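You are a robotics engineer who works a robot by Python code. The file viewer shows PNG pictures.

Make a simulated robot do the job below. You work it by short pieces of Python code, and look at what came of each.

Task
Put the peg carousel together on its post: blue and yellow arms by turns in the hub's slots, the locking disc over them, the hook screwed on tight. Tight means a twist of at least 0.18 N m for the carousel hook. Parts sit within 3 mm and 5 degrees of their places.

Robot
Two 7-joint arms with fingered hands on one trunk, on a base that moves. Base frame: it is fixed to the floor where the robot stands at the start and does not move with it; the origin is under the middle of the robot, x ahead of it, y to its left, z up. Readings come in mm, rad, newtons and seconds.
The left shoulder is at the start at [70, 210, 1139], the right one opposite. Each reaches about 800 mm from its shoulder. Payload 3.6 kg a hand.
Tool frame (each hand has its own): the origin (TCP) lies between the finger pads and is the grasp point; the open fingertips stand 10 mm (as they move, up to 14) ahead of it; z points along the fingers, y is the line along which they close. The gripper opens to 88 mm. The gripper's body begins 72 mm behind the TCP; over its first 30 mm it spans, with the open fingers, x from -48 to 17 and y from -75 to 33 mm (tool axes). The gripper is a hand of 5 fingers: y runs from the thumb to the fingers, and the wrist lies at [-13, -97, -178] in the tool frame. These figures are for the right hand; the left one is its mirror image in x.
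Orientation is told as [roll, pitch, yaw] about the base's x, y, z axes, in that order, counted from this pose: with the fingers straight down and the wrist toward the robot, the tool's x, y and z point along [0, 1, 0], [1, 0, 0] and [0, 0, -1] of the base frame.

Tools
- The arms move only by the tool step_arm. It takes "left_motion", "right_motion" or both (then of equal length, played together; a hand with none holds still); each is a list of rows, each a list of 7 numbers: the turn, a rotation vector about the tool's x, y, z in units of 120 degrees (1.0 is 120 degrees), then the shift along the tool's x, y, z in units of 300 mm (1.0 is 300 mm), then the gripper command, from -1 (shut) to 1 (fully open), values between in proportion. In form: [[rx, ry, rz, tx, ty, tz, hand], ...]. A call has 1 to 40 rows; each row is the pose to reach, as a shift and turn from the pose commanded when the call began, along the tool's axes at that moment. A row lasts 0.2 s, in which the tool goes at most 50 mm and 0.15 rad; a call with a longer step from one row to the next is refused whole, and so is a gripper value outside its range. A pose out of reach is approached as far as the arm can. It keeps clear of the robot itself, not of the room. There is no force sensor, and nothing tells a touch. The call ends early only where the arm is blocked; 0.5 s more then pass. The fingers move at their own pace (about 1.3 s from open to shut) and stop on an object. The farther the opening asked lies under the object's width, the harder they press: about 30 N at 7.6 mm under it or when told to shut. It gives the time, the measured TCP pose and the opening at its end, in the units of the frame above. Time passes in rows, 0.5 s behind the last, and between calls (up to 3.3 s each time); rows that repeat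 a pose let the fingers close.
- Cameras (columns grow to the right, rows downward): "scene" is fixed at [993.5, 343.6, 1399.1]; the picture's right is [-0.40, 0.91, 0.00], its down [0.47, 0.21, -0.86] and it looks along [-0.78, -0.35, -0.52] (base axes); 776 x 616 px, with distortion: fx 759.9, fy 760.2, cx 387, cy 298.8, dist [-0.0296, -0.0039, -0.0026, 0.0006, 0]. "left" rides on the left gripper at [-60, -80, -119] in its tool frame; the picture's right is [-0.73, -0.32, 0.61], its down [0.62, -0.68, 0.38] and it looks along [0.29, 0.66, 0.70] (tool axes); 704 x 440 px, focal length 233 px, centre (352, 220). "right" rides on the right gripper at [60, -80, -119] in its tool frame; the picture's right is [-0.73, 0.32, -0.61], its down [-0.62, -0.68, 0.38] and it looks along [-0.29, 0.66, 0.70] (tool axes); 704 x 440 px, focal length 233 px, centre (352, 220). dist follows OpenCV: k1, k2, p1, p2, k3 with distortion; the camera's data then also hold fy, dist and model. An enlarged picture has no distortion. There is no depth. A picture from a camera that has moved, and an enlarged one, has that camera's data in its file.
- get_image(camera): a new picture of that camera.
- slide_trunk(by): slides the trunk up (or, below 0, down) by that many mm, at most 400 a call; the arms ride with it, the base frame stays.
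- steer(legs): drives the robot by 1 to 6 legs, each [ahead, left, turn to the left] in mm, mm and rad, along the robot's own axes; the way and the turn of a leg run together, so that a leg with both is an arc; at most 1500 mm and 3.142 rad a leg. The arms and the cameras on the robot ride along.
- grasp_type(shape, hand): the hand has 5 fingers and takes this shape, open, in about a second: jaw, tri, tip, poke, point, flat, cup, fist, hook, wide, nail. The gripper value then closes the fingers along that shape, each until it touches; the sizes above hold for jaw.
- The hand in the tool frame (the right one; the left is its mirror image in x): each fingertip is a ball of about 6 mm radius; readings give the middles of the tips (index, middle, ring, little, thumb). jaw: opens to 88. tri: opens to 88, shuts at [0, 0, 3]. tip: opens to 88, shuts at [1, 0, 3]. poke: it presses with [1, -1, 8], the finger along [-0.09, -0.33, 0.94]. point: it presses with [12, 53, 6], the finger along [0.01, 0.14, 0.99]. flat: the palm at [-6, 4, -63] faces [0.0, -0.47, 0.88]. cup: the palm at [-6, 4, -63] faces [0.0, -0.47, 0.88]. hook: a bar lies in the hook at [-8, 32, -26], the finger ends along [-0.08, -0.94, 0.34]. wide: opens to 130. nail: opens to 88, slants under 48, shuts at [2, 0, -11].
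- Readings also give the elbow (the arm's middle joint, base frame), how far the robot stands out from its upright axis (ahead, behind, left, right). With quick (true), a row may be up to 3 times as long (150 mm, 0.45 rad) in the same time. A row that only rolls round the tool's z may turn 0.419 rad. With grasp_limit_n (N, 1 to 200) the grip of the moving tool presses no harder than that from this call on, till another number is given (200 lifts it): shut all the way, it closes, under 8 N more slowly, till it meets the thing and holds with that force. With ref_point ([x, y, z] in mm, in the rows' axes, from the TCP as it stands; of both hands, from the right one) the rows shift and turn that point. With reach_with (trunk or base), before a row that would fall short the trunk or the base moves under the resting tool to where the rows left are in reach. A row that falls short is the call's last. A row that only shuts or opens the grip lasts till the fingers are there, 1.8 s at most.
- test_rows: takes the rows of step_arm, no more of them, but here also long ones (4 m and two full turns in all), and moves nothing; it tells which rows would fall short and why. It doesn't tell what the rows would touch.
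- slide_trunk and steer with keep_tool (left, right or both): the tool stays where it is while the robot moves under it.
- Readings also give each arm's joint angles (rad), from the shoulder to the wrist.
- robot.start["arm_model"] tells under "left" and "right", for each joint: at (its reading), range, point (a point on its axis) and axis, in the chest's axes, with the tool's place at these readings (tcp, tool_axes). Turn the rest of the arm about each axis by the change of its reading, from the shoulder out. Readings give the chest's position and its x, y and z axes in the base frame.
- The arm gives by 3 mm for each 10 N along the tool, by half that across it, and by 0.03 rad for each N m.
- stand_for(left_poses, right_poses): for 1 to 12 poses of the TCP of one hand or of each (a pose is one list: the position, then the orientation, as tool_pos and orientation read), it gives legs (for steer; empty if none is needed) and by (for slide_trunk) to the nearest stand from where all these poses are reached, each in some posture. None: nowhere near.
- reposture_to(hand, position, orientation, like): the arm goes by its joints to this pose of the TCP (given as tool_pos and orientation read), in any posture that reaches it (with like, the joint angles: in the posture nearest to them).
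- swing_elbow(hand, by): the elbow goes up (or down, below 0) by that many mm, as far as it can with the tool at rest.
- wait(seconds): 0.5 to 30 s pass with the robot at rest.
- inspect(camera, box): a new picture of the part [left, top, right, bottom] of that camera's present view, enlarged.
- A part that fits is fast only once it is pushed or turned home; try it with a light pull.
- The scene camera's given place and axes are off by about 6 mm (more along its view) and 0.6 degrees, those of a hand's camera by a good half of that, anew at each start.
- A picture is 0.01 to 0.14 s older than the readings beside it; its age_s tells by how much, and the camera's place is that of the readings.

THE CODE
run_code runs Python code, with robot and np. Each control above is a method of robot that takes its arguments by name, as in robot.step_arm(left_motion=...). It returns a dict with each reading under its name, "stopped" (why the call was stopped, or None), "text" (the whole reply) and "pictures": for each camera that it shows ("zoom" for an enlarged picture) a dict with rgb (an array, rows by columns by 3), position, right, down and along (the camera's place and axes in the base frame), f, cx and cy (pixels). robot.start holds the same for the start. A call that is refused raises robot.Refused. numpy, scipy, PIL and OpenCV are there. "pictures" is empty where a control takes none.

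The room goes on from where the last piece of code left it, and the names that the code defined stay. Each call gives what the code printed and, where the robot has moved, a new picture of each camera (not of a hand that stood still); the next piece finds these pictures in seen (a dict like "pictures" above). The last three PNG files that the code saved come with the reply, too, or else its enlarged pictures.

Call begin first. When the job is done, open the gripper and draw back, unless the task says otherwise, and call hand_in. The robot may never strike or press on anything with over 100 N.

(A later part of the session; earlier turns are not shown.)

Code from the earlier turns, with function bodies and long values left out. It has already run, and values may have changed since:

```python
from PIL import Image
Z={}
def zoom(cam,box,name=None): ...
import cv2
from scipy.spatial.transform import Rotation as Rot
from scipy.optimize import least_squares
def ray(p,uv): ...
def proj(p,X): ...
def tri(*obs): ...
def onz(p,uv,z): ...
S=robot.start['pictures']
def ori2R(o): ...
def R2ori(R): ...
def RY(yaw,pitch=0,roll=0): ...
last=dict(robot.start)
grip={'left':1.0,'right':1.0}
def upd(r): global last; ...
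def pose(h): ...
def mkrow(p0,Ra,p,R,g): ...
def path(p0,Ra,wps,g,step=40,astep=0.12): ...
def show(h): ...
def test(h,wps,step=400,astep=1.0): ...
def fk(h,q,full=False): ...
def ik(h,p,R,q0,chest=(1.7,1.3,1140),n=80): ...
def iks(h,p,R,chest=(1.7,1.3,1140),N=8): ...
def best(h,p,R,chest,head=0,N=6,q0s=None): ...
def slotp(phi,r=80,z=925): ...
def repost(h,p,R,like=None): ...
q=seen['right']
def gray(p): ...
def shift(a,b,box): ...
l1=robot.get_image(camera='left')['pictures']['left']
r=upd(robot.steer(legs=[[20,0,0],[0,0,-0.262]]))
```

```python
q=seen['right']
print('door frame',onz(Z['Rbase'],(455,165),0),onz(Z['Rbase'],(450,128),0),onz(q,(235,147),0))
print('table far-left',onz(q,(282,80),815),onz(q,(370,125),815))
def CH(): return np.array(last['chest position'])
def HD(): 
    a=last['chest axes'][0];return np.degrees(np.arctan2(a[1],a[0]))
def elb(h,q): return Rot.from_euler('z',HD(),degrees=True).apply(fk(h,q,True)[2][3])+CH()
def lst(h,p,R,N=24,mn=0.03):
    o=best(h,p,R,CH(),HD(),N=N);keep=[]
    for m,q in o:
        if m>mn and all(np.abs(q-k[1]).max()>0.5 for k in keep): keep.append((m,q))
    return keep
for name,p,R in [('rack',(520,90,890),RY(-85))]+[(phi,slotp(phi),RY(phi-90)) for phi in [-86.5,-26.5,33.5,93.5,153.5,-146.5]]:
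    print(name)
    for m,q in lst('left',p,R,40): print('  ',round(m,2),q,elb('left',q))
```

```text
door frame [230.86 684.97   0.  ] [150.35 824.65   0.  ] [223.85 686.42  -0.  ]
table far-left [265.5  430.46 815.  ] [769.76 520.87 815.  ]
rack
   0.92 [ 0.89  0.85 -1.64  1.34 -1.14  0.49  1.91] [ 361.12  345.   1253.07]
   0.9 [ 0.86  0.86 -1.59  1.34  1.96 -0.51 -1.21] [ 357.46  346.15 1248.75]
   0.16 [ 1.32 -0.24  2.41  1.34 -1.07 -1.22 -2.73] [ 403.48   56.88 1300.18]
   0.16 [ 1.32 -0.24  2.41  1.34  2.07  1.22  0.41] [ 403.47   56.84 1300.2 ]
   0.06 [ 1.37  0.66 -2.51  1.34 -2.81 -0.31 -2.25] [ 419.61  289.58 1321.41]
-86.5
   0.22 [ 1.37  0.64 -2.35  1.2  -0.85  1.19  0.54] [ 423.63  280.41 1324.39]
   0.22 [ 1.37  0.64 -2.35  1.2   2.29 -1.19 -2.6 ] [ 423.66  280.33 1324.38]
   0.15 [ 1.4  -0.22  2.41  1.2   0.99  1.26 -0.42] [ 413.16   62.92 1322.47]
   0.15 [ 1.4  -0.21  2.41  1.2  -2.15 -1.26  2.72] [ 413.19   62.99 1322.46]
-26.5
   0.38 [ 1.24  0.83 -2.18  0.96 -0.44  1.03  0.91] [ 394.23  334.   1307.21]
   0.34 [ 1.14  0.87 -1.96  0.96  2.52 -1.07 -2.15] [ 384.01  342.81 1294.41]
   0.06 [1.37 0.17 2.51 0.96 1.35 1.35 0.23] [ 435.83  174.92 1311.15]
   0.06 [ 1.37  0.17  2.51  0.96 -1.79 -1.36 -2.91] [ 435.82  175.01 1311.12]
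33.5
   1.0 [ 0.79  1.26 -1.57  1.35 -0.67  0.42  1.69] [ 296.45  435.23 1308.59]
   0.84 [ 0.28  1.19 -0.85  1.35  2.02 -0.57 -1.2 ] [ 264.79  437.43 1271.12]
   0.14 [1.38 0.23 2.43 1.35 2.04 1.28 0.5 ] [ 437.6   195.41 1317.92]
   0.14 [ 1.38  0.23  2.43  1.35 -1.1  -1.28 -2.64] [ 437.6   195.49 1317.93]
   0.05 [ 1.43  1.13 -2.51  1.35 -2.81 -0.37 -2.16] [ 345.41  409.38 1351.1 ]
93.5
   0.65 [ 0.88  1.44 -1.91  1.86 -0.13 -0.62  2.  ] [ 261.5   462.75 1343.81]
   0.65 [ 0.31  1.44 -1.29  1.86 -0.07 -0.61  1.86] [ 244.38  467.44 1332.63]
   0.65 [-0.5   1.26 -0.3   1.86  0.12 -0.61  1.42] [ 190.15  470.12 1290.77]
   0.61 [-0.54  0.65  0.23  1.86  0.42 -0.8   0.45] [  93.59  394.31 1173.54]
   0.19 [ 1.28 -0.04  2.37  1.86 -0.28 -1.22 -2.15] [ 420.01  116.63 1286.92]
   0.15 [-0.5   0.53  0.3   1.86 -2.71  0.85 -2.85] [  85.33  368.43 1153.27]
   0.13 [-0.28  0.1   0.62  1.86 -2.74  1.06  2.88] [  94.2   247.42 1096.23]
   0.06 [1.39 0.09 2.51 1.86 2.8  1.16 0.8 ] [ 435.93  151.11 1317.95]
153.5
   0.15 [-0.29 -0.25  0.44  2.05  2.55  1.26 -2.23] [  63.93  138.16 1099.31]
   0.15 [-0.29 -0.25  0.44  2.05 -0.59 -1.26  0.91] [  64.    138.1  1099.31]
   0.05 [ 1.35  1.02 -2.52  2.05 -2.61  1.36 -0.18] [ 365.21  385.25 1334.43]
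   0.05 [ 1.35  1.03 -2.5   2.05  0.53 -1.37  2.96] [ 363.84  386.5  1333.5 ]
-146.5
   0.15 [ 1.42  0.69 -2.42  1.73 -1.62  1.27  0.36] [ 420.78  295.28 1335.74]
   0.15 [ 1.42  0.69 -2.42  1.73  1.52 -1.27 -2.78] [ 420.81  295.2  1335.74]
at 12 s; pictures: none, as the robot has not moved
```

```python
def move(h,wps,g=None,step=40,astep=0.12,hold=1,**kw):
    if g is not None: grip[h]=g
    p0,Ra=pose(h)
    rows=path(p0,Ra,wps,grip[h],step,astep);rows+= [rows[-1]]*hold
    assert len(rows)<=40,len(rows)
    r=upd(robot.step_arm(**{h+'_motion':rows},**kw));show(h)
    e=np.array(wps[-1][0])-pose(h)[0]
    if np.linalg.norm(e)>2: print('  off by',e, r['text'][:0])
    return r
def zoomat(cam,X,half,name=None,base=None):
    p=base or robot.get_image(camera=cam)['pictures'][cam]
    H,W=p['rgb'].shape[:2]
    u,v=proj(p,X)[0];d=(np.array(X)-p['position'])@p['along']
    hh=max(half*p['f']/d,H/12+0.5);hw=hh*W/H
    hw=min(hw,W/2);hh=min(hh,H/2)
    u=np.clip(u,hw,W-hw);v=np.clip(v,hh,H-hh)
    z=zoom(cam,[int(round(u-hw)),int(round(v-hh)),int(round(u+hw)),int(round(v+hh))],name)
    z['cam']=cam
    if cam!='scene': z['tool']=pose(cam)
    return z
qA=[0.79,1.26,-1.57,1.35,-0.67,0.42,1.69]
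P=(560,250,1040);R=RY(-60)
o=best('left',P,R,CH(),HD(),q0s=[qA]);print(o)
r=repost('left',P,R,o[0][1])
upd(robot.wait(seconds=0.5))
z=zoomat('left',[474.5,253,925],55,'c1')
```

```text
[(np.float64(0.7671342049758001), array([ 1.27,  1.38, -1.8 ,  1.64, -1.1 ,  0.55,  2.23]))]
left [ 560.8  251.1 1038.3] [  0.17   0.   -60.1 ] w 87.9 q [ 1.1   1.39 -1.61  1.65 -1.15  0.56  2.25] el [ 294.  454. 1358.] t 15.9
at 16 s; pictures: scene, left, c1.png
```

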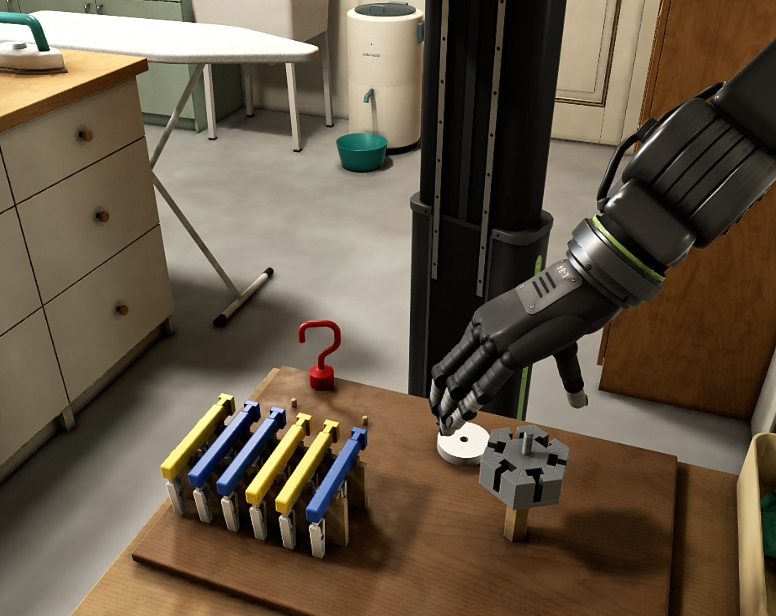

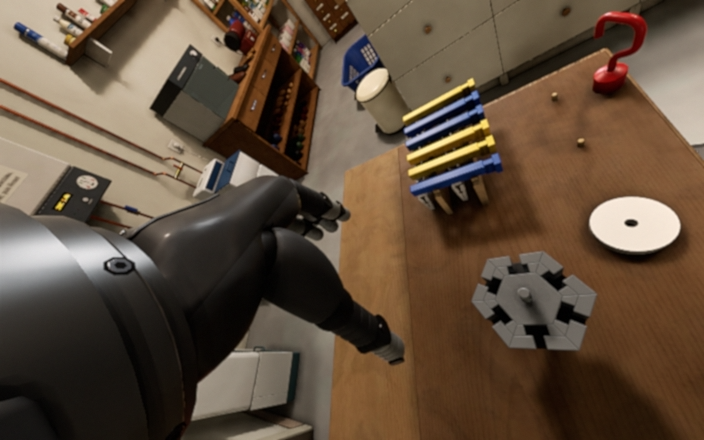

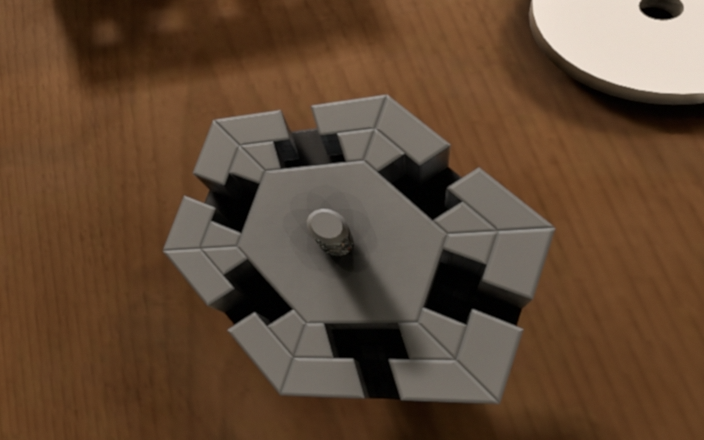

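```python
from PIL import ImageDraw
def rect(p,c,half,s=8,ang=0,halfy=None):
    hy=halfy or half
    xs=(np.arange(int(2*half*s))+.5)/s-half;ys=hy-(np.arange(int(2*hy*s))+.5)/s
    X,Y=np.meshgrid(xs,ys);a=np.radians(ang)
    P=np.stack([c[0]+X*np.cos(a)-Y*np.sin(a),c[1]+X*np.sin(a)+Y*np.cos(a),np.full_like(X,c[2])],-1)
    uv=proj(p,P.reshape(-1,3)).reshape(*X.shape,2).astype(np.float32)-0.5
    return cv2.remap(p['rgb'],uv[...,0],uv[...,1],cv2.INTER_CUBIC)
def gridded(im,half,s,st=5,hy=None):
    hy=hy or half
    I=Image.fromarray(im);d=ImageDraw.Draw(I)
    for x in range(-int(half//st)*st,int(half)+1,st):
        for y in range(-int(hy//st)*st,int(hy)+1,st):
            u,v=(x+half)*s,(hy-y)*s;d.ellipse([u-1,v-1,u+1,v+1],fill=(0,255,0) if x and y else (255,0,0))
    return I
cs=[(387,95),(553,229),(499,402),(279,393),(164,249),(215,120)]
Xs=np.array([onz(Z['c1'],c,927) for c in cs]);c0=Xs.mean(0);print(c0,np.linalg.norm(Xs-c0,axis=1),np.degrees(np.arctan2(*(Xs-c0)[:,[1,0]].T)))
gridded(rect(Z['c1'],c0,46,10,33.5),46,10).save('r1.png')
gridded(rect(Z['hub0'],[474.53,251.6,927],46,10,33.5),46,10).save('r2.png')
```

```text
[478.87 258.23 927.  ] [39.55 39.35 39.64 39.66 39.45 39.43] [-116.56 -177.    123.66   63.07    3.01  -56.81]
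at 16 s; pictures: r1.png, r2.png
```

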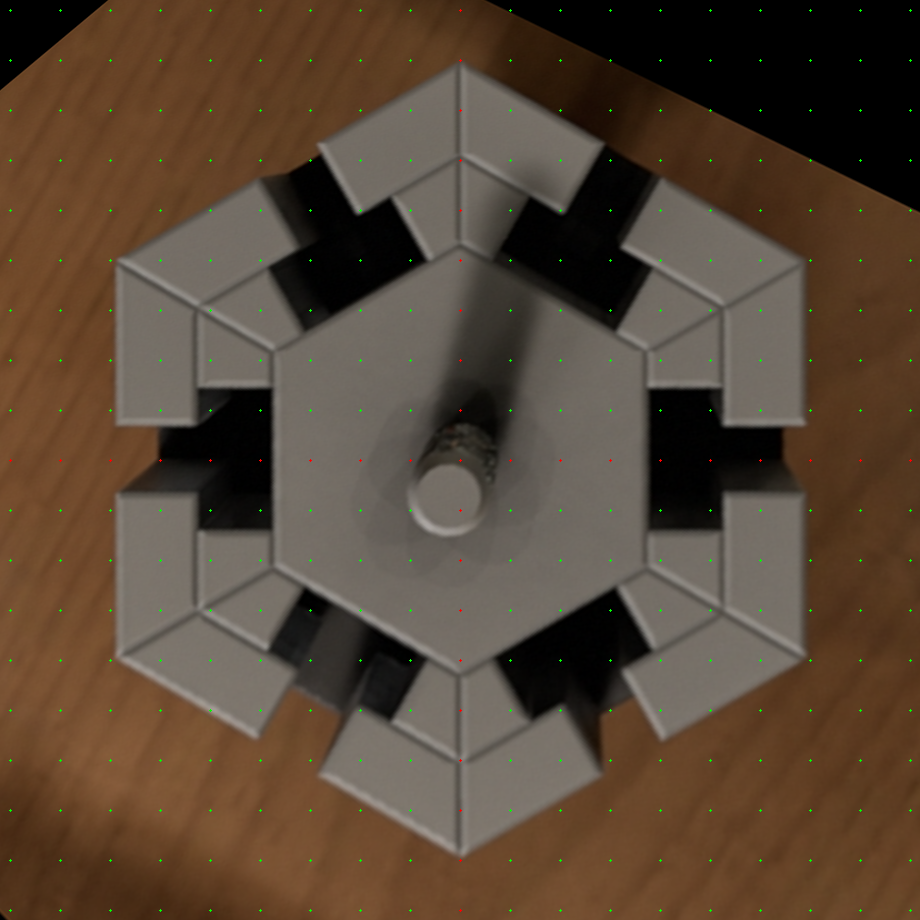

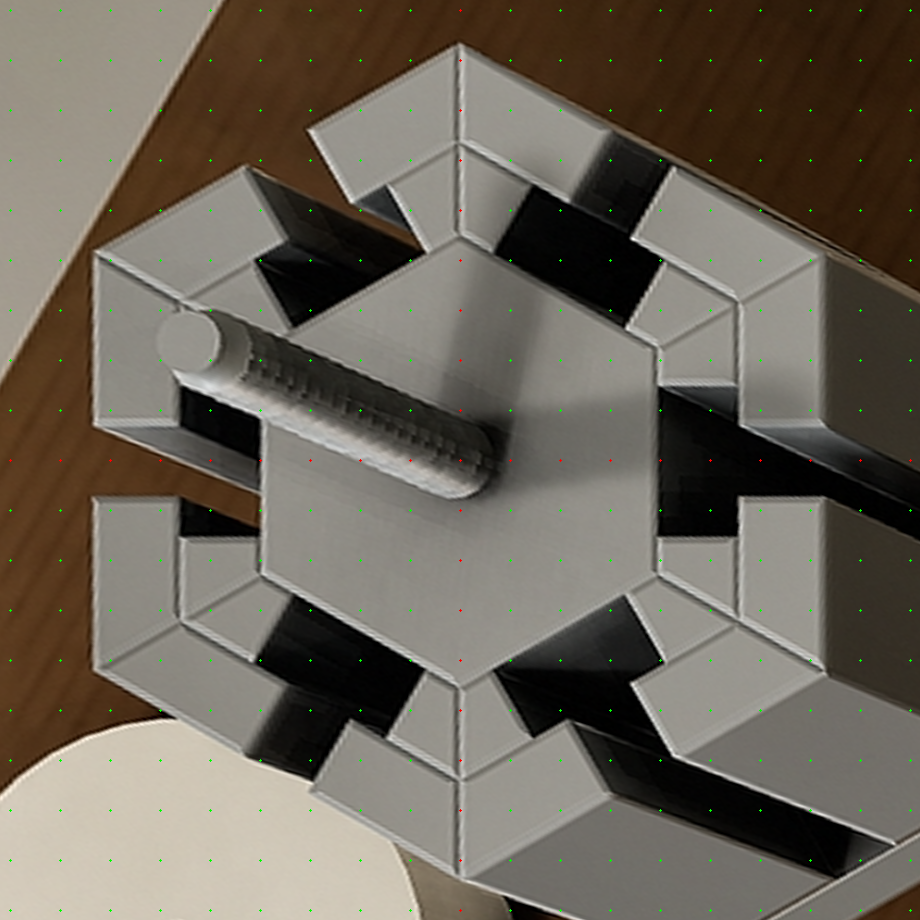

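```python
HUB=np.array([474.5,253,915])
views=[Z['c1']];fulls=[]
def grab(cam,X=None,half=55,name=None):
    f=robot.get_image(camera=cam)['pictures'][cam];f['cam']=cam
    if cam!='scene': f['tool']=pose(cam)
    z=zoomat(cam,HUB if X is None else X,half,name,base=f)
    return f,z
f,z=grab('left');fulls.append(f)
for yaw,rel in [(-100,(-70,40,95)),(-140,(-55,10,95)),(-85,(-45,0,190)),(-30,(-80,70,95)),(10,(-55,0,95)),(-45,(-130,10,130))]:
    R=RY(yaw);P=HUB-R@np.array(rel)
    r=move('left',[(P,R)],hold=3)
    f,z=grab('left');fulls.append(f);views.append(z)
def sheet(ims,name,cols=2,sc=1):
    ims=[np.array(i) for i in ims]
    h=max(i.shape[0] for i in ims);w=max(i.shape[1] for i in ims)
    rows=(len(ims)+cols-1)//cols;S_=np.zeros((rows*h,cols*w,3),np.uint8)
    for k,i in enumerate(ims): S_[k//cols*h:k//cols*h+i.shape[0],k%cols*w:k%cols*w+i.shape[1]]=i
    if sc!=1: S_=cv2.resize(S_,None,fx=sc,fy=sc,interpolation=cv2.INTER_AREA)
    Image.fromarray(S_).save(name)
sheet([v['rgb'] for v in views[1:]],'sh.png')
for f in fulls:
    p,R=f['tool'];print(R.T@(f['position']-p),R.T@f['along']*100,R.T@f['right']*100)
```

```text
left [ 549.3  280.  1009.3] [ -0.23  -0.06 -99.98] w 87.9 q [ 1.02  1.22 -1.51  1.25 -0.88  1.1   1.35] el [ 323.   423.1 1327.2] t 18.7
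left [ 516.5  217.6 1010.9] [  -0.11    0.29 -139.69] w 87.9 q [ 1.18  1.05 -1.68  1.33 -1.04  1.35  1.05] el [ 364.7  384.2 1325.8] t 20.6
left [ 520.2  257.5 1105.7] [  0.    -0.06 -85.43] w 87.9 q [ 1.28  1.49 -1.63  1.72 -0.99  0.95  1.84] el [ 270.5  466.1 1381. ] t 23.0
left [ 452.7  356.6 1007.9] [ -0.17   0.   -29.79] w 87.9 q [ 1.29  1.79 -2.09  1.94 -1.75  0.18  3.03] el [ 180.5  494.4 1392.1] t 25.6
  off by [1.18 0.68 2.1 ] 
left [ 452.6  356.7 1007.9] [ -0.23   0.11 -29.34] w 87.9 q [ 1.48  1.82 -2.23  1.94 -1.77  0.24  3.02] el [ 168.3  492.6 1379. ] t 26.4
  off by [ 12.35 -49.54   2.1 ] 
left [ 558.4  351.6 1047. ] [  0.06  -0.11 -44.81] w 87.9 q [ 1.56  1.55 -2.11  1.58 -0.96  0.52  2.19] el [ 251.8  474.2 1375.6] t 27.7
  off by [ 0.95  0.39 -2.  ] 
[ -59.68  -82.73 -118.55] [28.93 65.52 69.78] [-72.64 -32.46  60.59]
[ -62.03  -81.34 -119.63] [28.88 65.42 69.9 ] [-72.67 -32.57  60.49]
[ -61.96  -81.95 -119.37] [29.14 65.85 69.38] [-72.58 -32.03  60.89]
[ -59.55  -81.89 -118.58] [28.87 65.8  69.55] [-72.79 -32.09  60.59]
[ -59.3   -80.8  -120.02] [28.89 65.63 69.7 ] [-72.51 -32.53  60.69]
[ -57.91  -80.38 -119.71] [28.99 65.69 69.61] [-72.54 -32.37  60.76]
[ -57.94  -80.64 -118.92] [28.97 65.75 69.55] [-72.47 -32.41  60.81]
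at 28 s; pictures: scene, left, sh.png
```

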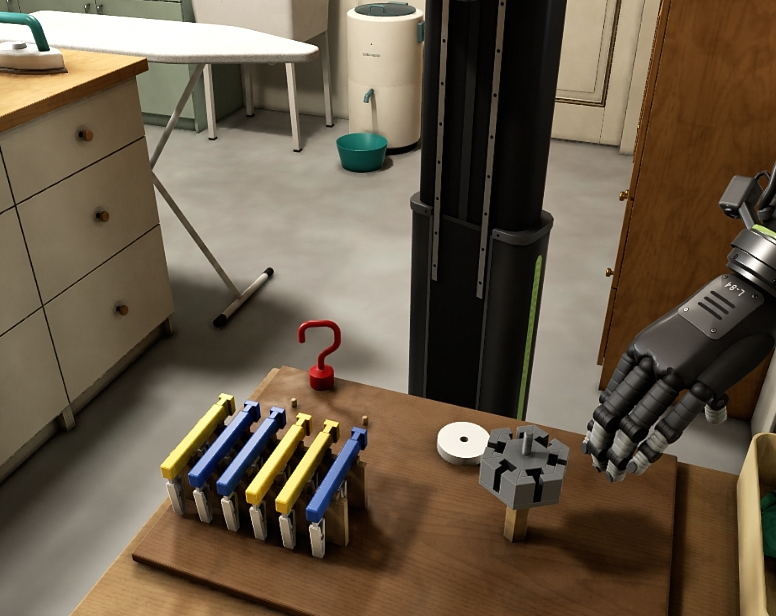

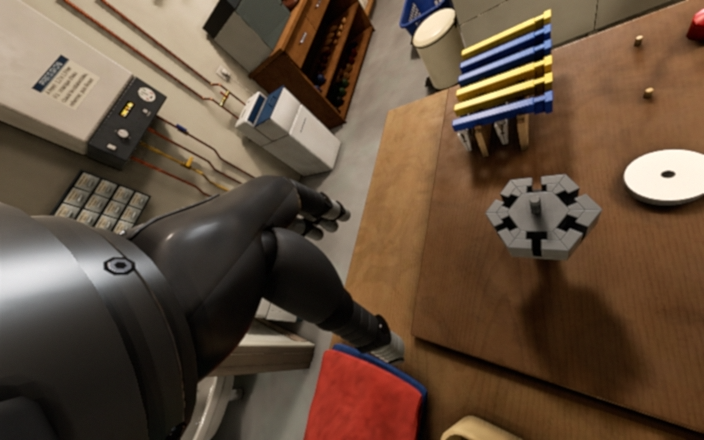

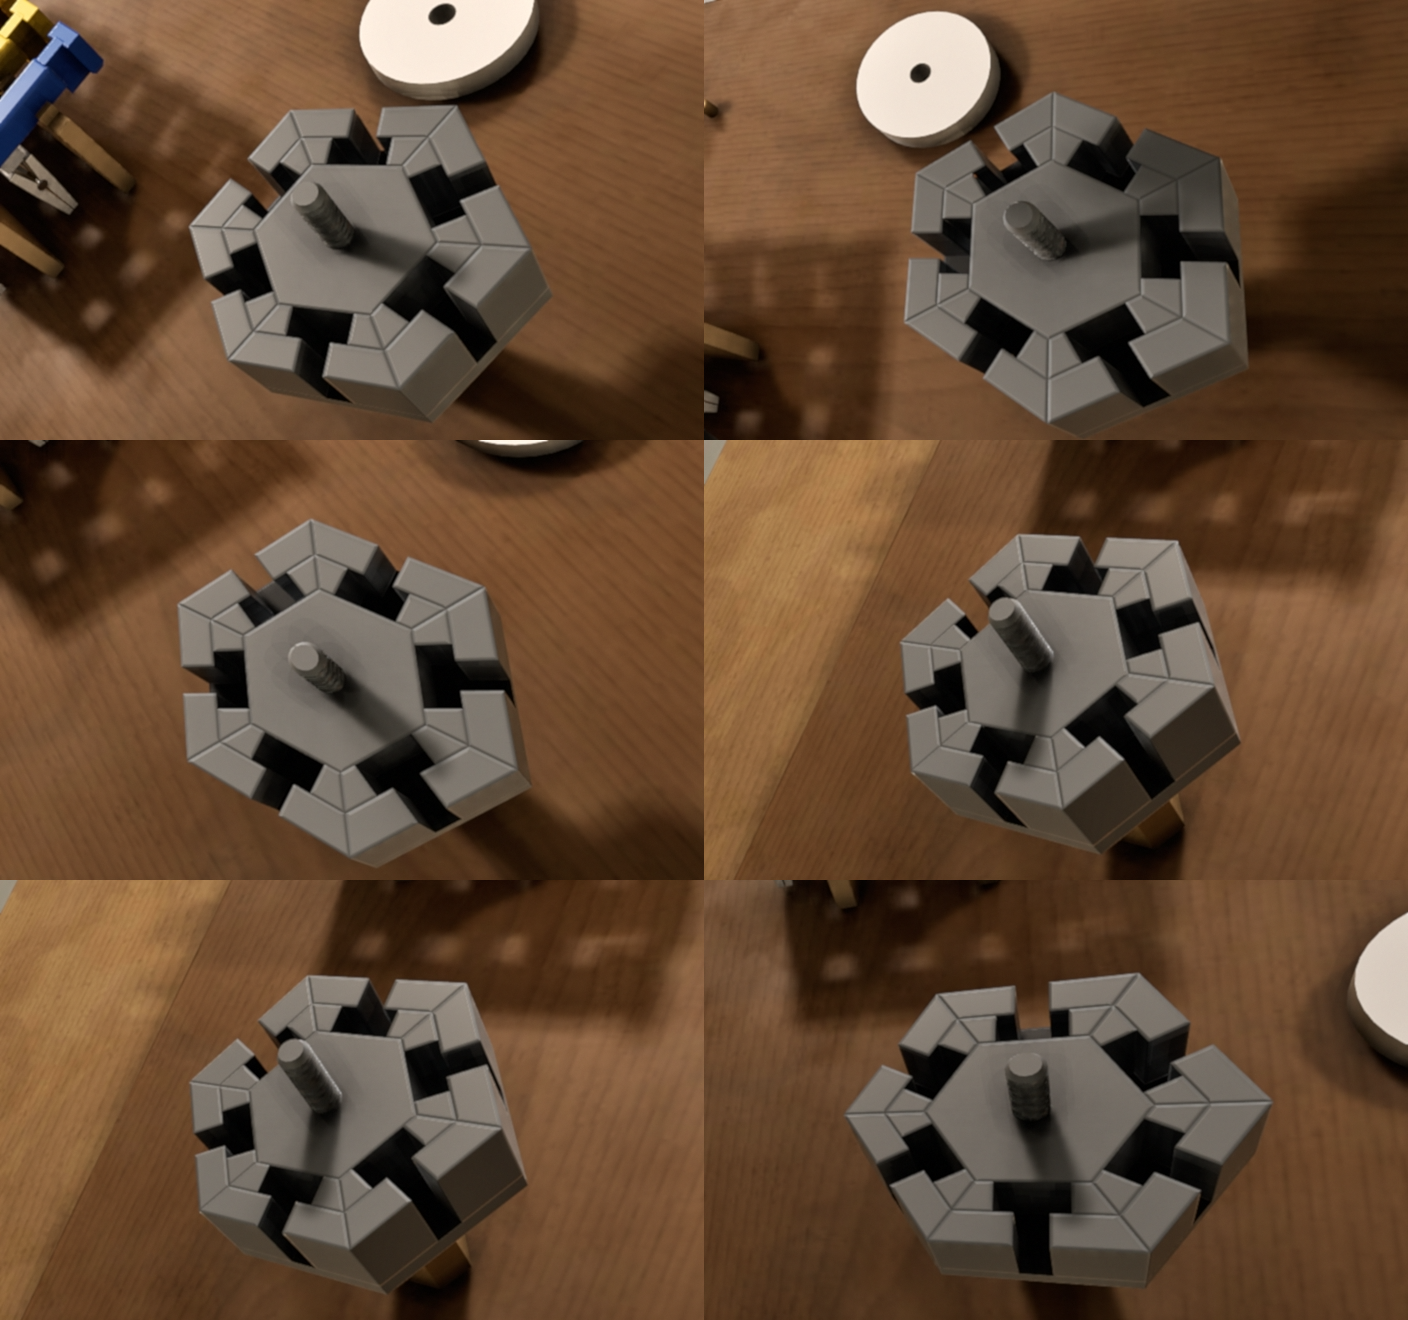

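```python
from scipy.ndimage import map_coordinates,gaussian_filter
st=[(325,222),(307,195),(316,215),(303,216),(299,170),(292,171),(323,183)]
print('stud top',tri(*zip(views,st)))
def Rz(a): return Rot.from_euler('z',a,degrees=True).as_matrix()
def hubsegs(d,ang=0):
    a1,a2,a3,w,n=d;t=np.tan(np.pi/6);L=[]
    for k in range(6):
        M=Rz(ang+60*k)
        for s in (1,-1):
            for A,B in [((a3,s*n),(a3,s*a3*t)),((a2,s*n),(a3,s*n)),((a2,s*n),(a2,s*w)),((a1,s*w),(a2,s*w))]:
                L.append([M@[*A,0],M@[*B,0]])
        L.append([M@[a1,-w,0],M@[a1,w,0]])
    return np.array(L)
def samp(segs,ds=1.0,trim=0.8):
    I=[];T=[]
    for i,(A,B) in enumerate(segs):
        l=np.linalg.norm(B-A);n=max(1,int((l-2*trim)/ds))
        for t in (trim+(np.arange(n)+.5)/n*(l-2*trim))/l: I.append(i);T.append(t)
    return np.array(I),np.array(T)
def segpts(segs,I,T): return segs[I,0]+(segs[I,1]-segs[I,0])*T[:,None]
def findedges(p,segs,I,T,rng_px,sig=1.0,thr=4,feat=None):
    if feat is not None: g=gaussian_filter(feat.astype(float),sig)[...,None]
    else: g=gaussian_filter(p['rgb'].astype(float),(sig,sig,0))
    X=segpts(segs,I,T);uv=proj(p,X);d=proj(p,segs[I,1])-proj(p,segs[I,0]);d/=np.linalg.norm(d,axis=1)[:,None]+1e-9
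    n=np.c_[-d[:,1],d[:,0]];s=np.arange(-rng_px-.5,rng_px+.51,0.25)
    prof=0
    for a in (-1,0,1):
        Q=uv[:,None]+n[:,None]*s[None,:,None]+a*d[:,None]-0.5
        prof=prof+np.stack([map_coordinates(g[...,c],[Q[...,1],Q[...,0]],order=1,mode='nearest') for c in range(g.shape[2])],-1)/3
    gr=np.linalg.norm(prof[:,4:]-prof[:,:-4],axis=2)/np.sqrt(g.shape[2]);sc=s[2:-2]
    k=gr.argmax(1);H,W=g.shape[:2]
    ok=(gr.max(1)>thr)&(k>0)&(k<len(sc)-1)&(uv[:,0]>3)&(uv[:,0]<W-3)&(uv[:,1]>3)&(uv[:,1]<H-3)
    return uv+n*sc[k][:,None],n,ok
def withpose(p,pos,Rc):
    q=dict(p);q['position']=np.array(pos);q['right'],q['down'],q['along']=Rc.T;return q
def camR(p):
    M=np.c_[p['right'],p['down'],p['along']];U,_,V=np.linalg.svd(M);return U@V
def overlay(p,segs,name=None,col=(0,255,0),up=2,I=None):
    I=I or Image.fromarray(cv2.resize(p['rgb'],None,fx=up,fy=up,interpolation=cv2.INTER_CUBIC));d=ImageDraw.Draw(I)
    for A,B in segs: d.line([*(proj(p,A)[0]*up),*(proj(p,B)[0]*up)],fill=col)
    if name: I.save(name)
    return I
def coarse_hub(p,c,d,ang):
    s=4;im=rect(p,c,58,s).astype(np.float32);f=im.min(2)
    tm=np.zeros((92*s,92*s),np.float32);a1,a2,a3,w,n=d;t=np.tan(np.pi/6);poly=[]
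    for k in range(6):
        for A in [(a3,-n),(a2,-n),(a2,-w),(a1,-w),(a1,w),(a2,w),(a2,n),(a3,n),(a3,a3*t)]:
            P=Rz(ang+60*k)@[*A,0];poly.append([(P[0]+46)*s,(46-P[1])*s])
    cv2.fillPoly(tm,[np.round(poly).astype(np.int32)],1)
    r=cv2.matchTemplate(f,tm,cv2.TM_CCOEFF_NORMED);j,i=np.unravel_index(r.argmax(),r.shape)
    return np.array([i/s-12,12-j/s,0]),r.max()
def fithub(p,c,d,ang,coarse=True,freeR=True):
    # returns camera p re-posed so that the hub is at c
    p=withpose(p,p['position'],camR(p))
    if coarse:
        dx,sc=coarse_hub(p,c,d,ang);p=withpose(p,p['position']-dx,camR(p))
    segs=hubsegs(d,ang)+c;I,T=samp(segs);X=segpts(segs,I,T)
    pxmm=p['f']/((c-p['position'])@p['along']);R00=camR(p)
    for rg in (1.5,1.2,0.8,0.6,0.6):
        m,n,ok=findedges(p,segs,I,T,max(2,rg*pxmm))
        p0,Rc=p['position'],camR(p)
        def mk(x):
            dR=Rot.from_rotvec(x[3:]/100).as_matrix();return withpose(p,c+dR@(p0-c)+x[:3],dR@Rc)
        def res(x):
            q=mk(x);e=((proj(q,X)-m)*n).sum(1)[ok]
            return np.r_[e,Rot.from_matrix(camR(q)@R00.T).as_rotvec()*(10 if freeR else 1e4)]
        r=least_squares(res,np.zeros(6),loss='soft_l1',f_scale=0.5);p=mk(r.x)
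    p['edges']=(I,T,m,n,ok);p['rms']=float(np.median(np.abs(r.fun[:-3]))/pxmm)
    return p
st3=tri(*zip(views,st))[0]
D0=np.array([18.7,26.3,34.4,7.15,3.45])*1.065
c=np.array([st3[0],st3[1],st3[2]-26])
fits=[fithub(v,c,D0,33.3) for v in views]
for v,f in zip(views,fits): print(f['position']-v['position'],np.degrees(Rot.from_matrix(camR(f)@camR(v).T).as_rotvec()),round(f['rms'],3),f['edges'][4].mean())
sheet([overlay(f,hubsegs(D0,33.3)+c,up=1) for f in fits[1:]],'sh.png')
```

```text
stud top (array([479.99, 254.05, 939.08]), [1.8, 0.8, 1.8, 1.6, 0.9, 0.8, 1.2])
[ 1.95 -4.06  1.5 ] [ 0.47  0.31 -0.2 ] 0.072 0.9954337899543378
[1.12 1.22 2.03] [ 0.29 -0.03 -0.14] 0.095 0.997716894977169
[ 0.04  0.04 -0.04] [ 0.46  0.13 -0.38] 0.101 0.9954337899543378
[-0.18  0.03  2.98] [ 0.21  0.24 -0.18] 0.093 0.997716894977169
[1.48 1.67 1.94] [ 0.01  0.46 -0.17] 0.091 0.954337899543379
[0.08 0.69 2.42] [ 0.05  0.48 -0.19] 0.09 0.958904109589041
[ 2.96 -0.01  1.95] [ 0.09  0.38 -0.27] 0.092 1.0
at 28 s; pictures: sh.png
```

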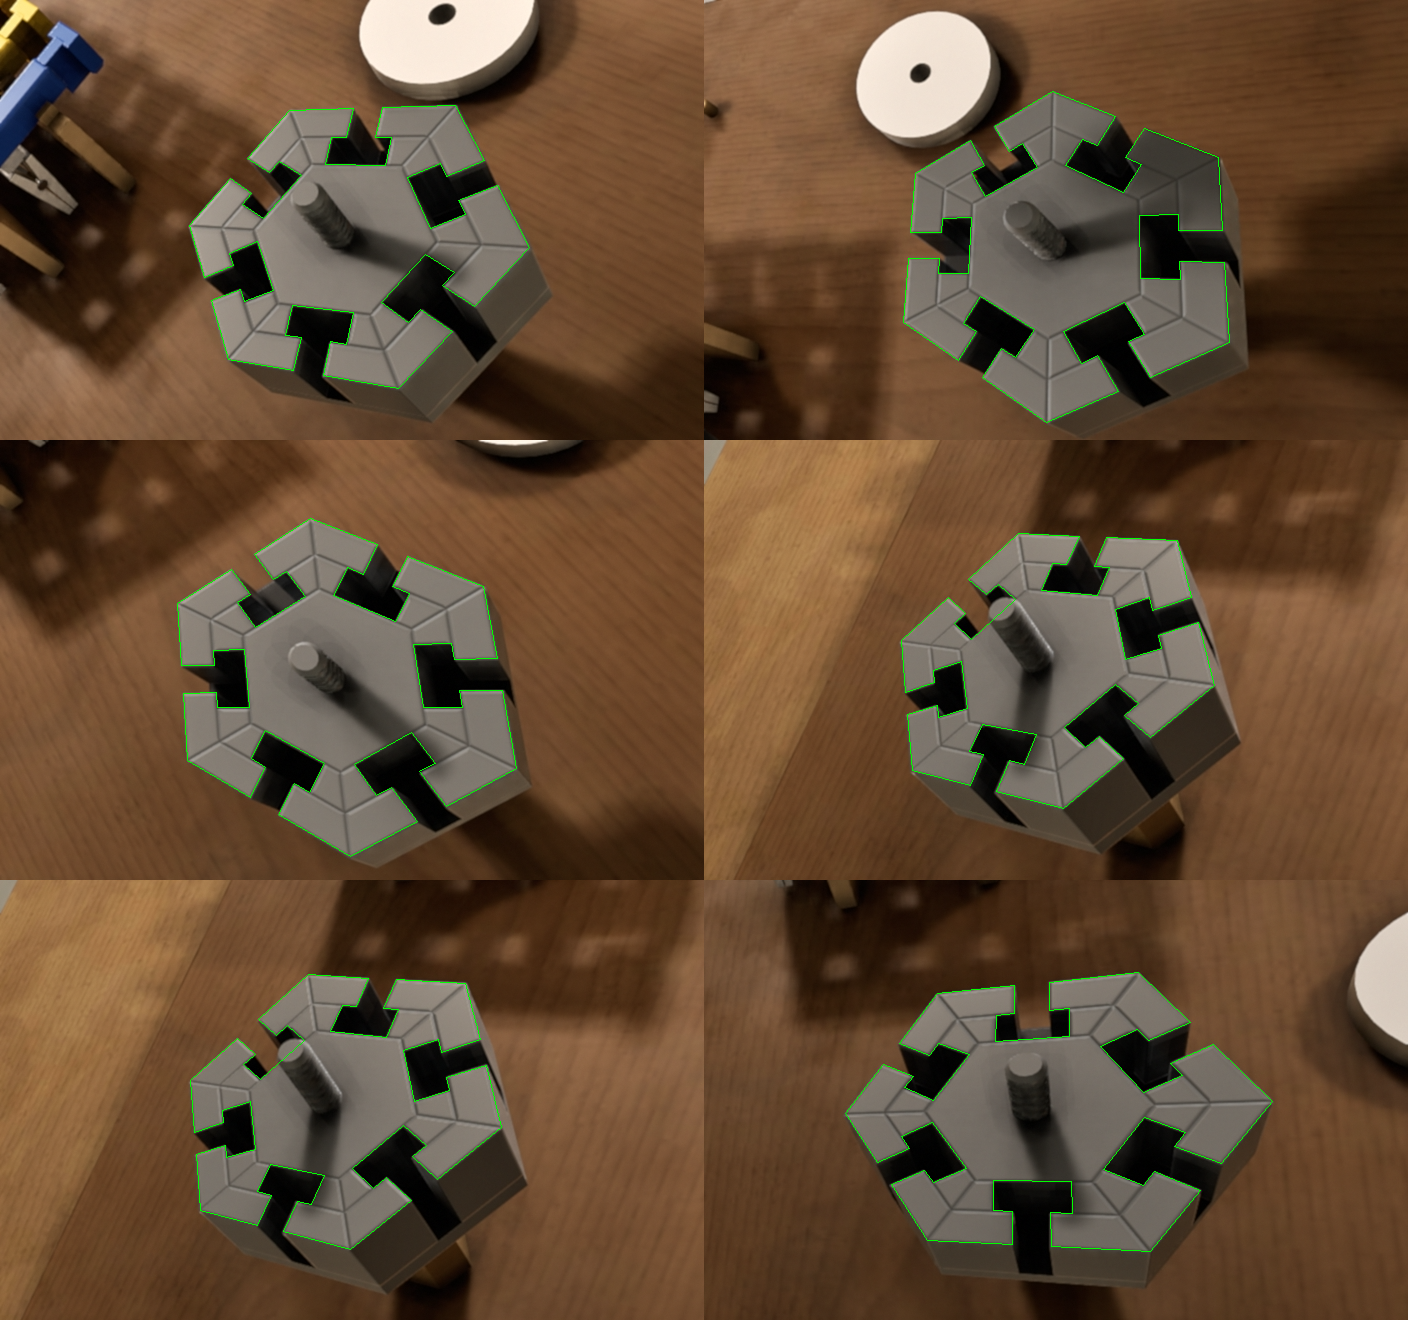

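```python
HUB=np.array([480,254,913.])
for (yaw,pit,rol),rel in [((-70,22,0),(-60,20,120)),((-70,-22,0),(-70,30,120)),((-80,0,22),(-60,10,130)),((-80,0,-25),(-70,40,130)),((-120,0,0),(-60,30,85))]:
    R=RY(yaw,pit,rol);P=HUB-R@np.array(rel)
    tips=np.array(last['left_fingertips'])@R.T+P
    print('lowest tip',tips[:,2].min())
    assert tips[:,2].min()>975
    r=move('left',[(P,R)],hold=3)
    f,z=grab('left');fulls.append(f);views.append(z)
fits=[fithub(v,HUB,D0,33.3) for v in views]
for v,f in zip(views,fits): print(f['position']-v['position'],np.degrees(Rot.from_matrix(camR(f)@camR(v).T).as_rotvec()),round(f['rms'],3),f['edges'][4].mean())
```

```text
lowest tip 1010.0175492257872
left [ 546.4  251.2 1032.8] [  0.11  22.17 -70.36] w 87.9 q [ 1.62  1.21 -2.16  1.66 -1.44  0.81  2.53] el [ 343.1  416.7 1387.2] t 29.4
  off by [-0.99 -1.5  -1.05] 
lowest tip 992.4373008398134
left [ 520.   344.9 1011.5] [ -0.29 -22.12 -69.9 ] w 87.9 q [ 1.05  1.42 -1.92  1.22  0.09  0.99  0.89] el [ 280.4  456.2 1346.1] t 31.5
  off by [0.89 1.42 1.52] 
lowest tip 1052.2650989556505
left [ 487.7  265.4 1055.2] [ 21.94  -0.17 -79.81] w 87.9 q [ 1.    1.68 -1.65  2.05 -1.29  0.29  1.85] el [ 215.8  484.7 1395. ] t 33.3
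  off by [-2.61 -0.35  0.81] 
lowest tip 991.6432994514017
left [ 578.4  309.  1005.6] [-20.63  -0.11 -80.1 ] w 87.9 q [ 1.17  0.93 -1.84  0.61 -0.53  1.42  1.5 ] el [ 379.2  358.1 1308.4] t 35.3
  off by [11.24  4.95 -4.36] 
lowest tip 995.0
left [548.2 249.9 998.7] [   0.06    0.23 -119.98] w 87.9 q [ 1.28  1.07 -1.89  1.18 -0.79  1.2   1.09] el [ 367.4  390.1 1339. ] t 37.5
[ 1.98 -4.15  1.44] [ 0.48  0.31 -0.2 ] 0.07 0.9954337899543378
[1.09 1.17 1.98] [ 0.3  -0.04 -0.14] 0.094 0.997716894977169
[ 0.06 -0.   -0.12] [ 0.46  0.13 -0.38] 0.1 0.9954337899543378
[-0.16 -0.02  2.89] [ 0.21  0.24 -0.18] 0.093 0.997716894977169
[1.49 1.65 1.84] [ 0.01  0.46 -0.17] 0.091 0.954337899543379
[0.1  0.64 2.36] [ 0.05  0.48 -0.19] 0.091 0.958904109589041
[ 3.   -0.07  1.89] [ 0.1   0.39 -0.27] 0.096 1.0
[ 2.13 -3.38 -0.57] [ 0.37  0.15 -0.12] 0.082 1.0
[-0.42  4.8   0.96] [ 0.04  0.14 -0.17] 0.091 0.9634703196347032
[-1.1  -0.14  1.53] [ 0.07  0.68 -0.13] 0.095 0.9703196347031964
[3.98 0.86 1.48] [ 0.19  0.38 -0.22] 0.095 0.9931506849315068
[1.7  0.78 1.73] [ 0.64  0.19 -0.32] 0.095 0.9771689497716894
at 38 s; pictures: scene, left, 080_zoom.png, 083_zoom.png, 086_zoom.png
```

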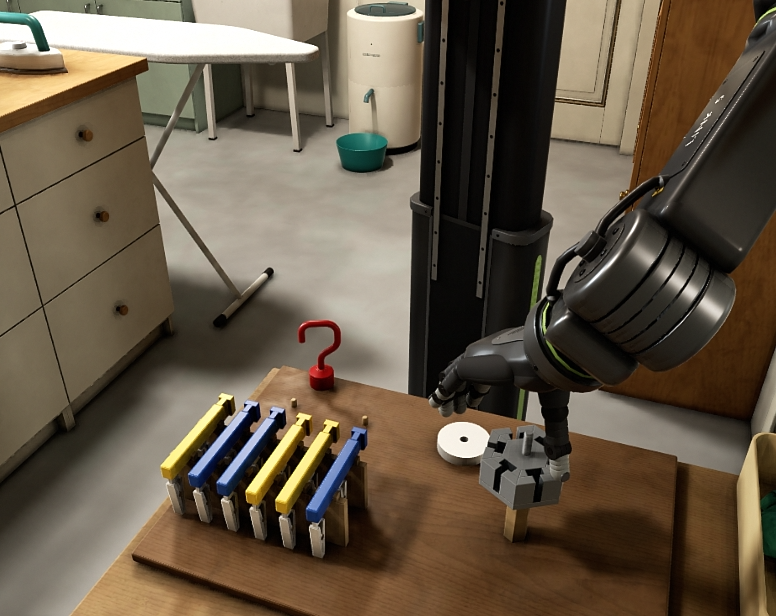

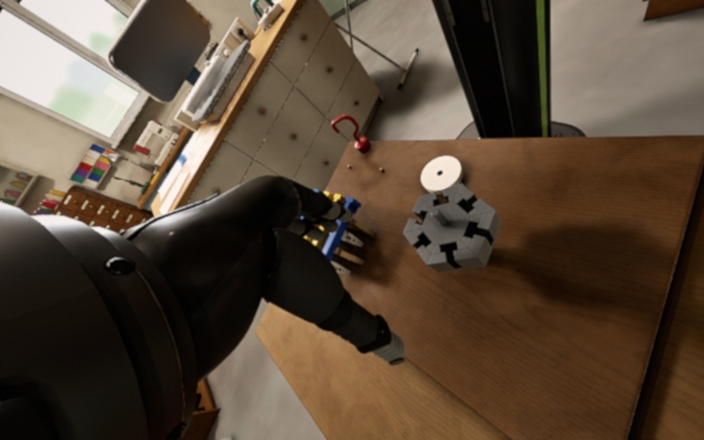

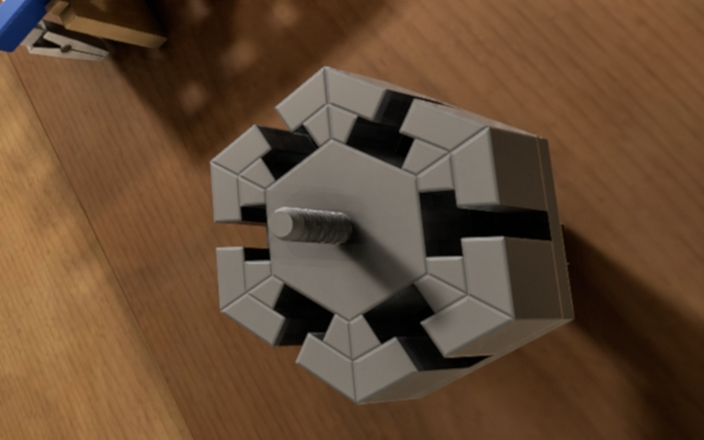

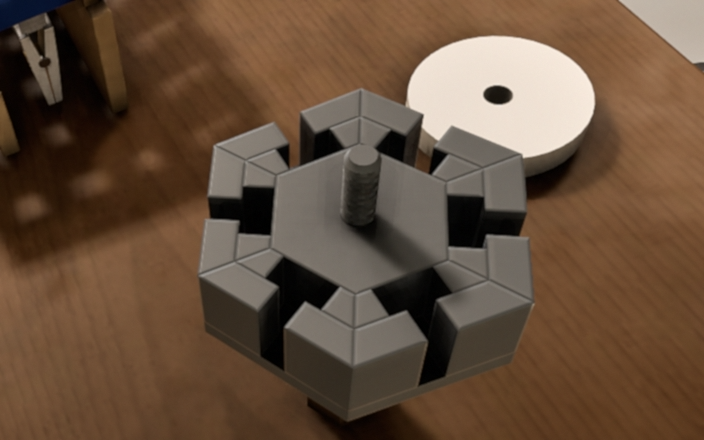

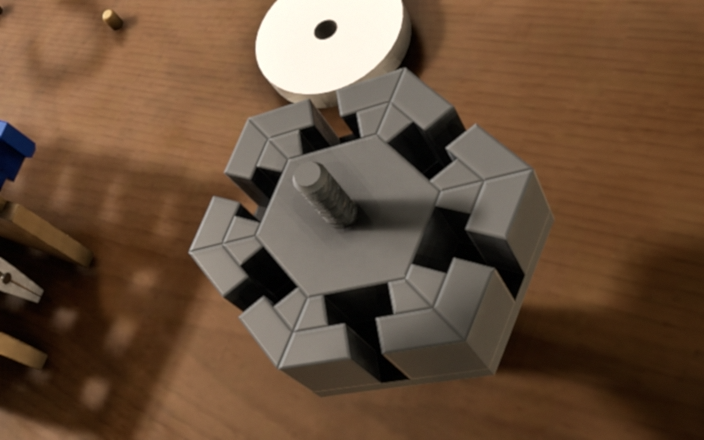

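```python
def nomR(h):
    s=1 if h=='left' else -1
    M=np.array([[-0.726,-0.324*s,0.607*s],[0.622*s,-0.681,0.384],[0.29*s,0.657,0.696]]).T
    U,_,V=np.linalg.svd(M);return U@V
nomP={'left':np.array([-60,-80,-119.]),'right':np.array([60,-80,-119.])}
def handeye(views,fits,h,mode):
    def base(v):
        if mode=='tool': return v['tool']
        Rt=camR(v)@nomR(h).T;return v['position']-Rt@nomP[h],Rt
    def res(x,ret=False):
        out=[];Rm=Rot.from_rotvec(x[3:6]/100).as_matrix()@nomR(h);pm=nomP[h]+x[:3]
        for v,f in zip(views,fits):
            p,R=base(v);pc=p+R@pm;Rc=R@Rm
            hc=camR(f).T@(HUB-f['position'])*(1+x[9]/100)
            e=pc+Rc@hc-(HUB+x[6:9])
            er=Rot.from_matrix(Rc@(Rz(x[10])@camR(f)).T).as_rotvec()
            out.append(np.r_[e,er*250])
        out=np.array(out)
        return out if ret else np.r_[out.ravel(),x[:3]*0.15]
    r=least_squares(res,np.zeros(11));o=res(r.x,True)
    cov=np.linalg.inv(r.jac.T@r.jac)*o.var()
    print(mode,'x',r.x,'\n sd',np.sqrt(np.diag(cov)),'\n rms',o.std(0));return r.x,o
xt,ot=handeye(views,fits,'left','tool');xc,oc=handeye(views,fits,'left','cam')
print(np.c_[ot,oc])
```

```text
tool x [-1.23  3.9  -5.42  0.57 -0.39 -0.16 -0.75 -3.15  8.83 -2.21  0.33] 
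 sd [0.52 0.58 1.44 0.08 0.08 0.32 0.39 0.39 0.94 0.44 0.18] 
 rms [0.61 0.53 1.02 0.73 0.77 0.37]
cam x [-1.12  3.51 -2.36  0.53 -0.44 -0.23 -1.33 -0.92  7.25 -2.73  0.33] 
 sd [0.46 0.52 1.28 0.07 0.07 0.28 0.35 0.35 0.84 0.39 0.16] 
 rms [0.65 0.6  0.72 0.63 0.74 0.36]
[[ 0.82 -0.23  1.32 -1.86 -0.14 -0.07 -0.18  0.99  0.57 -1.49  0.25  0.01]
 [-0.15 -1.45 -0.76 -0.75  0.89 -0.31 -1.15 -0.24 -0.92  0.2   1.03 -0.28]
 [-0.47  0.13  0.74  0.41 -1.3   0.3   0.74  0.45  1.05 -0.32 -0.86  0.75]
 [-0.01  0.34  0.83  0.97 -0.46 -0.49  0.2   0.08  0.69  0.32  0.14 -0.09]
 [ 0.65 -0.12 -0.98 -0.57 -0.53  0.19 -0.36 -0.55 -0.54 -0.32 -0.31 -0.15]
 [ 0.78 -0.3  -1.25 -0.68 -0.32 -0.02  1.17  0.35 -0.93 -0.52 -0.41 -0.06]
 [-1.18 -0.06  0.58 -0.41  0.35  0.57  0.31  0.66  0.29 -0.27  0.01  0.27]
 [ 0.1   0.37  1.81 -0.41  0.71 -0.03 -0.99 -0.61  1.25 -0.66  0.53  0.01]
 [-0.87  0.02  0.25  0.35  0.85 -0.64 -0.13 -0.73 -0.48  0.63  1.01 -0.62]
 [ 0.07  0.51 -0.5   0.16 -1.58  0.09  0.19  0.38 -0.11  0.5  -1.68  0.12]
 [-0.26  0.79 -1.46  0.24 -0.49 -0.18  0.61  0.24 -0.19  0.39 -0.31 -0.44]
 [ 0.51 -0.01 -0.59 -1.   -0.77  0.6  -0.4  -1.03 -0.69 -1.1  -0.57  0.49]]
at 38 s; pictures: none, as the robot has not moved
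```

```python
def toolfromcam(v,h):
    Rt=camR(v)@nomR(h).T;return v['position']-Rt@nomP[h],Rt
dd=np.array([np.r_[toolfromcam(v,'left')[0]-v['tool'][0],Rot.from_matrix(v['tool'][1].T@toolfromcam(v,'left')[1]).as_rotvec()*1000] for v in views])
print(dd.mean(0),dd.std(0))
BIAS={'left':dd.mean(0)[:3]}
def toolavg(v,h):
    p1,R1=v['tool'];p2,R2=toolfromcam(v,h)
    return (p1+p2-BIAS[h])/2,R1@Rot.from_rotvec(Rot.from_matrix(R1.T@R2).as_rotvec()/2).as_matrix()
v2=[{**v,'tool':toolavg(v,'left')} for v in views]
xa,oa=handeye(v2,fits,'left','tool')
MNT={'left':(nomP['left']+xa[:3],Rot.from_rotvec(xa[3:6]/100).as_matrix()@nomR('left'))}
def cal(v):
    h=v['cam'];p,R=toolavg(v,h);return withpose(v,p+R@MNT[h][0],R@MNT[h][1])
def intool(v): return withpose(v,*MNT[v['cam']])
def circle3(c,r,n,N=24):
    n=np.array(n,float)/np.linalg.norm(n);a=np.cross(n,[0.3,0.5,0.81]);a/=np.linalg.norm(a);b=np.cross(n,a)
    t=np.linspace(0,2*np.pi,N+1);P=c+r*(np.outer(np.cos(t),a)+np.outer(np.sin(t),b));return np.stack([P[:-1],P[1:]],1)
def tipsover(z,up=1):
    q=intool(z);qn=withpose(z,nomP['left'],nomR('left'));I=None
    for t in np.array(last['left_fingertips']):
        I=overlay(q,circle3(t,6,t-q['position']),up=up,I=I);I=overlay(qn,circle3(t,6,t-qn['position']),up=up,I=I,col=(255,0,0))
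    return I
def setgrip(h,g,n=1,**kw):
    grip[h]=g
    r=upd(robot.step_arm(**{h+'_motion':[[0,0,0,0,0,0,float(g)]]*n},**kw));show(h);print('  tips',np.array(last[h+'_fingertips']).tolist());return r
def zb(cam,box,name=None):
    z=zoom(cam,box,name);z['cam']=cam
    if cam!='scene': z['tool']=pose(cam)
    return z
r=move('left',[((560,170,1010),RY(-86))])
ims=[]
ims.append(tipsover(zb('left',[330,305,450,380])))
ims.append(tipsover(zb('left',[270,175,390,250])))
setgrip('left',-0.4,2)
ims.append(tipsover(zb('left',[290,215,450,315])))
ims.append(zoomat('scene',pose('left')[0]+[0,0,20],50)['rgb'])
sheet(ims,'sh.png')
```

```text
[-0.37  1.42  0.24  0.59  0.41  0.6 ] [1.05 0.83 0.62 1.85 1.05 0.92]
tool x [-1.17  3.71 -3.89  0.55 -0.42 -0.19 -0.85 -2.74  7.91 -2.47  0.33] 
 sd [0.44 0.5  1.23 0.07 0.07 0.27 0.33 0.33 0.8  0.38 0.16] 
 rms [0.43 0.41 0.84 0.65 0.74 0.34]
left [ 559.1  169.  1011.5] [ -0.23   0.   -85.89] w 87.9 q [ 1.35  1.12 -1.94  1.51 -0.87  0.67  1.8 ] el [ 357.2  401.7 1348.9] t 39.2
  off by [ 0.9  1.  -1.5] 
left [ 559.1  169.  1011.5] [ -0.23   0.   -85.94] w 25.2 q [ 1.35  1.12 -1.94  1.51 -0.87  0.68  1.79] el [ 357.2  401.7 1348.9] t 41.1
  tips [[-5.2, 19.5, 3.0], [9.1, 18.9, 3.0], [23.4, 19.3, 0.0], [36.0, 20.4, -10.2], [-0.6, -18.6, 1.6]]
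at 41 s; pictures: scene, left, sh.png
```

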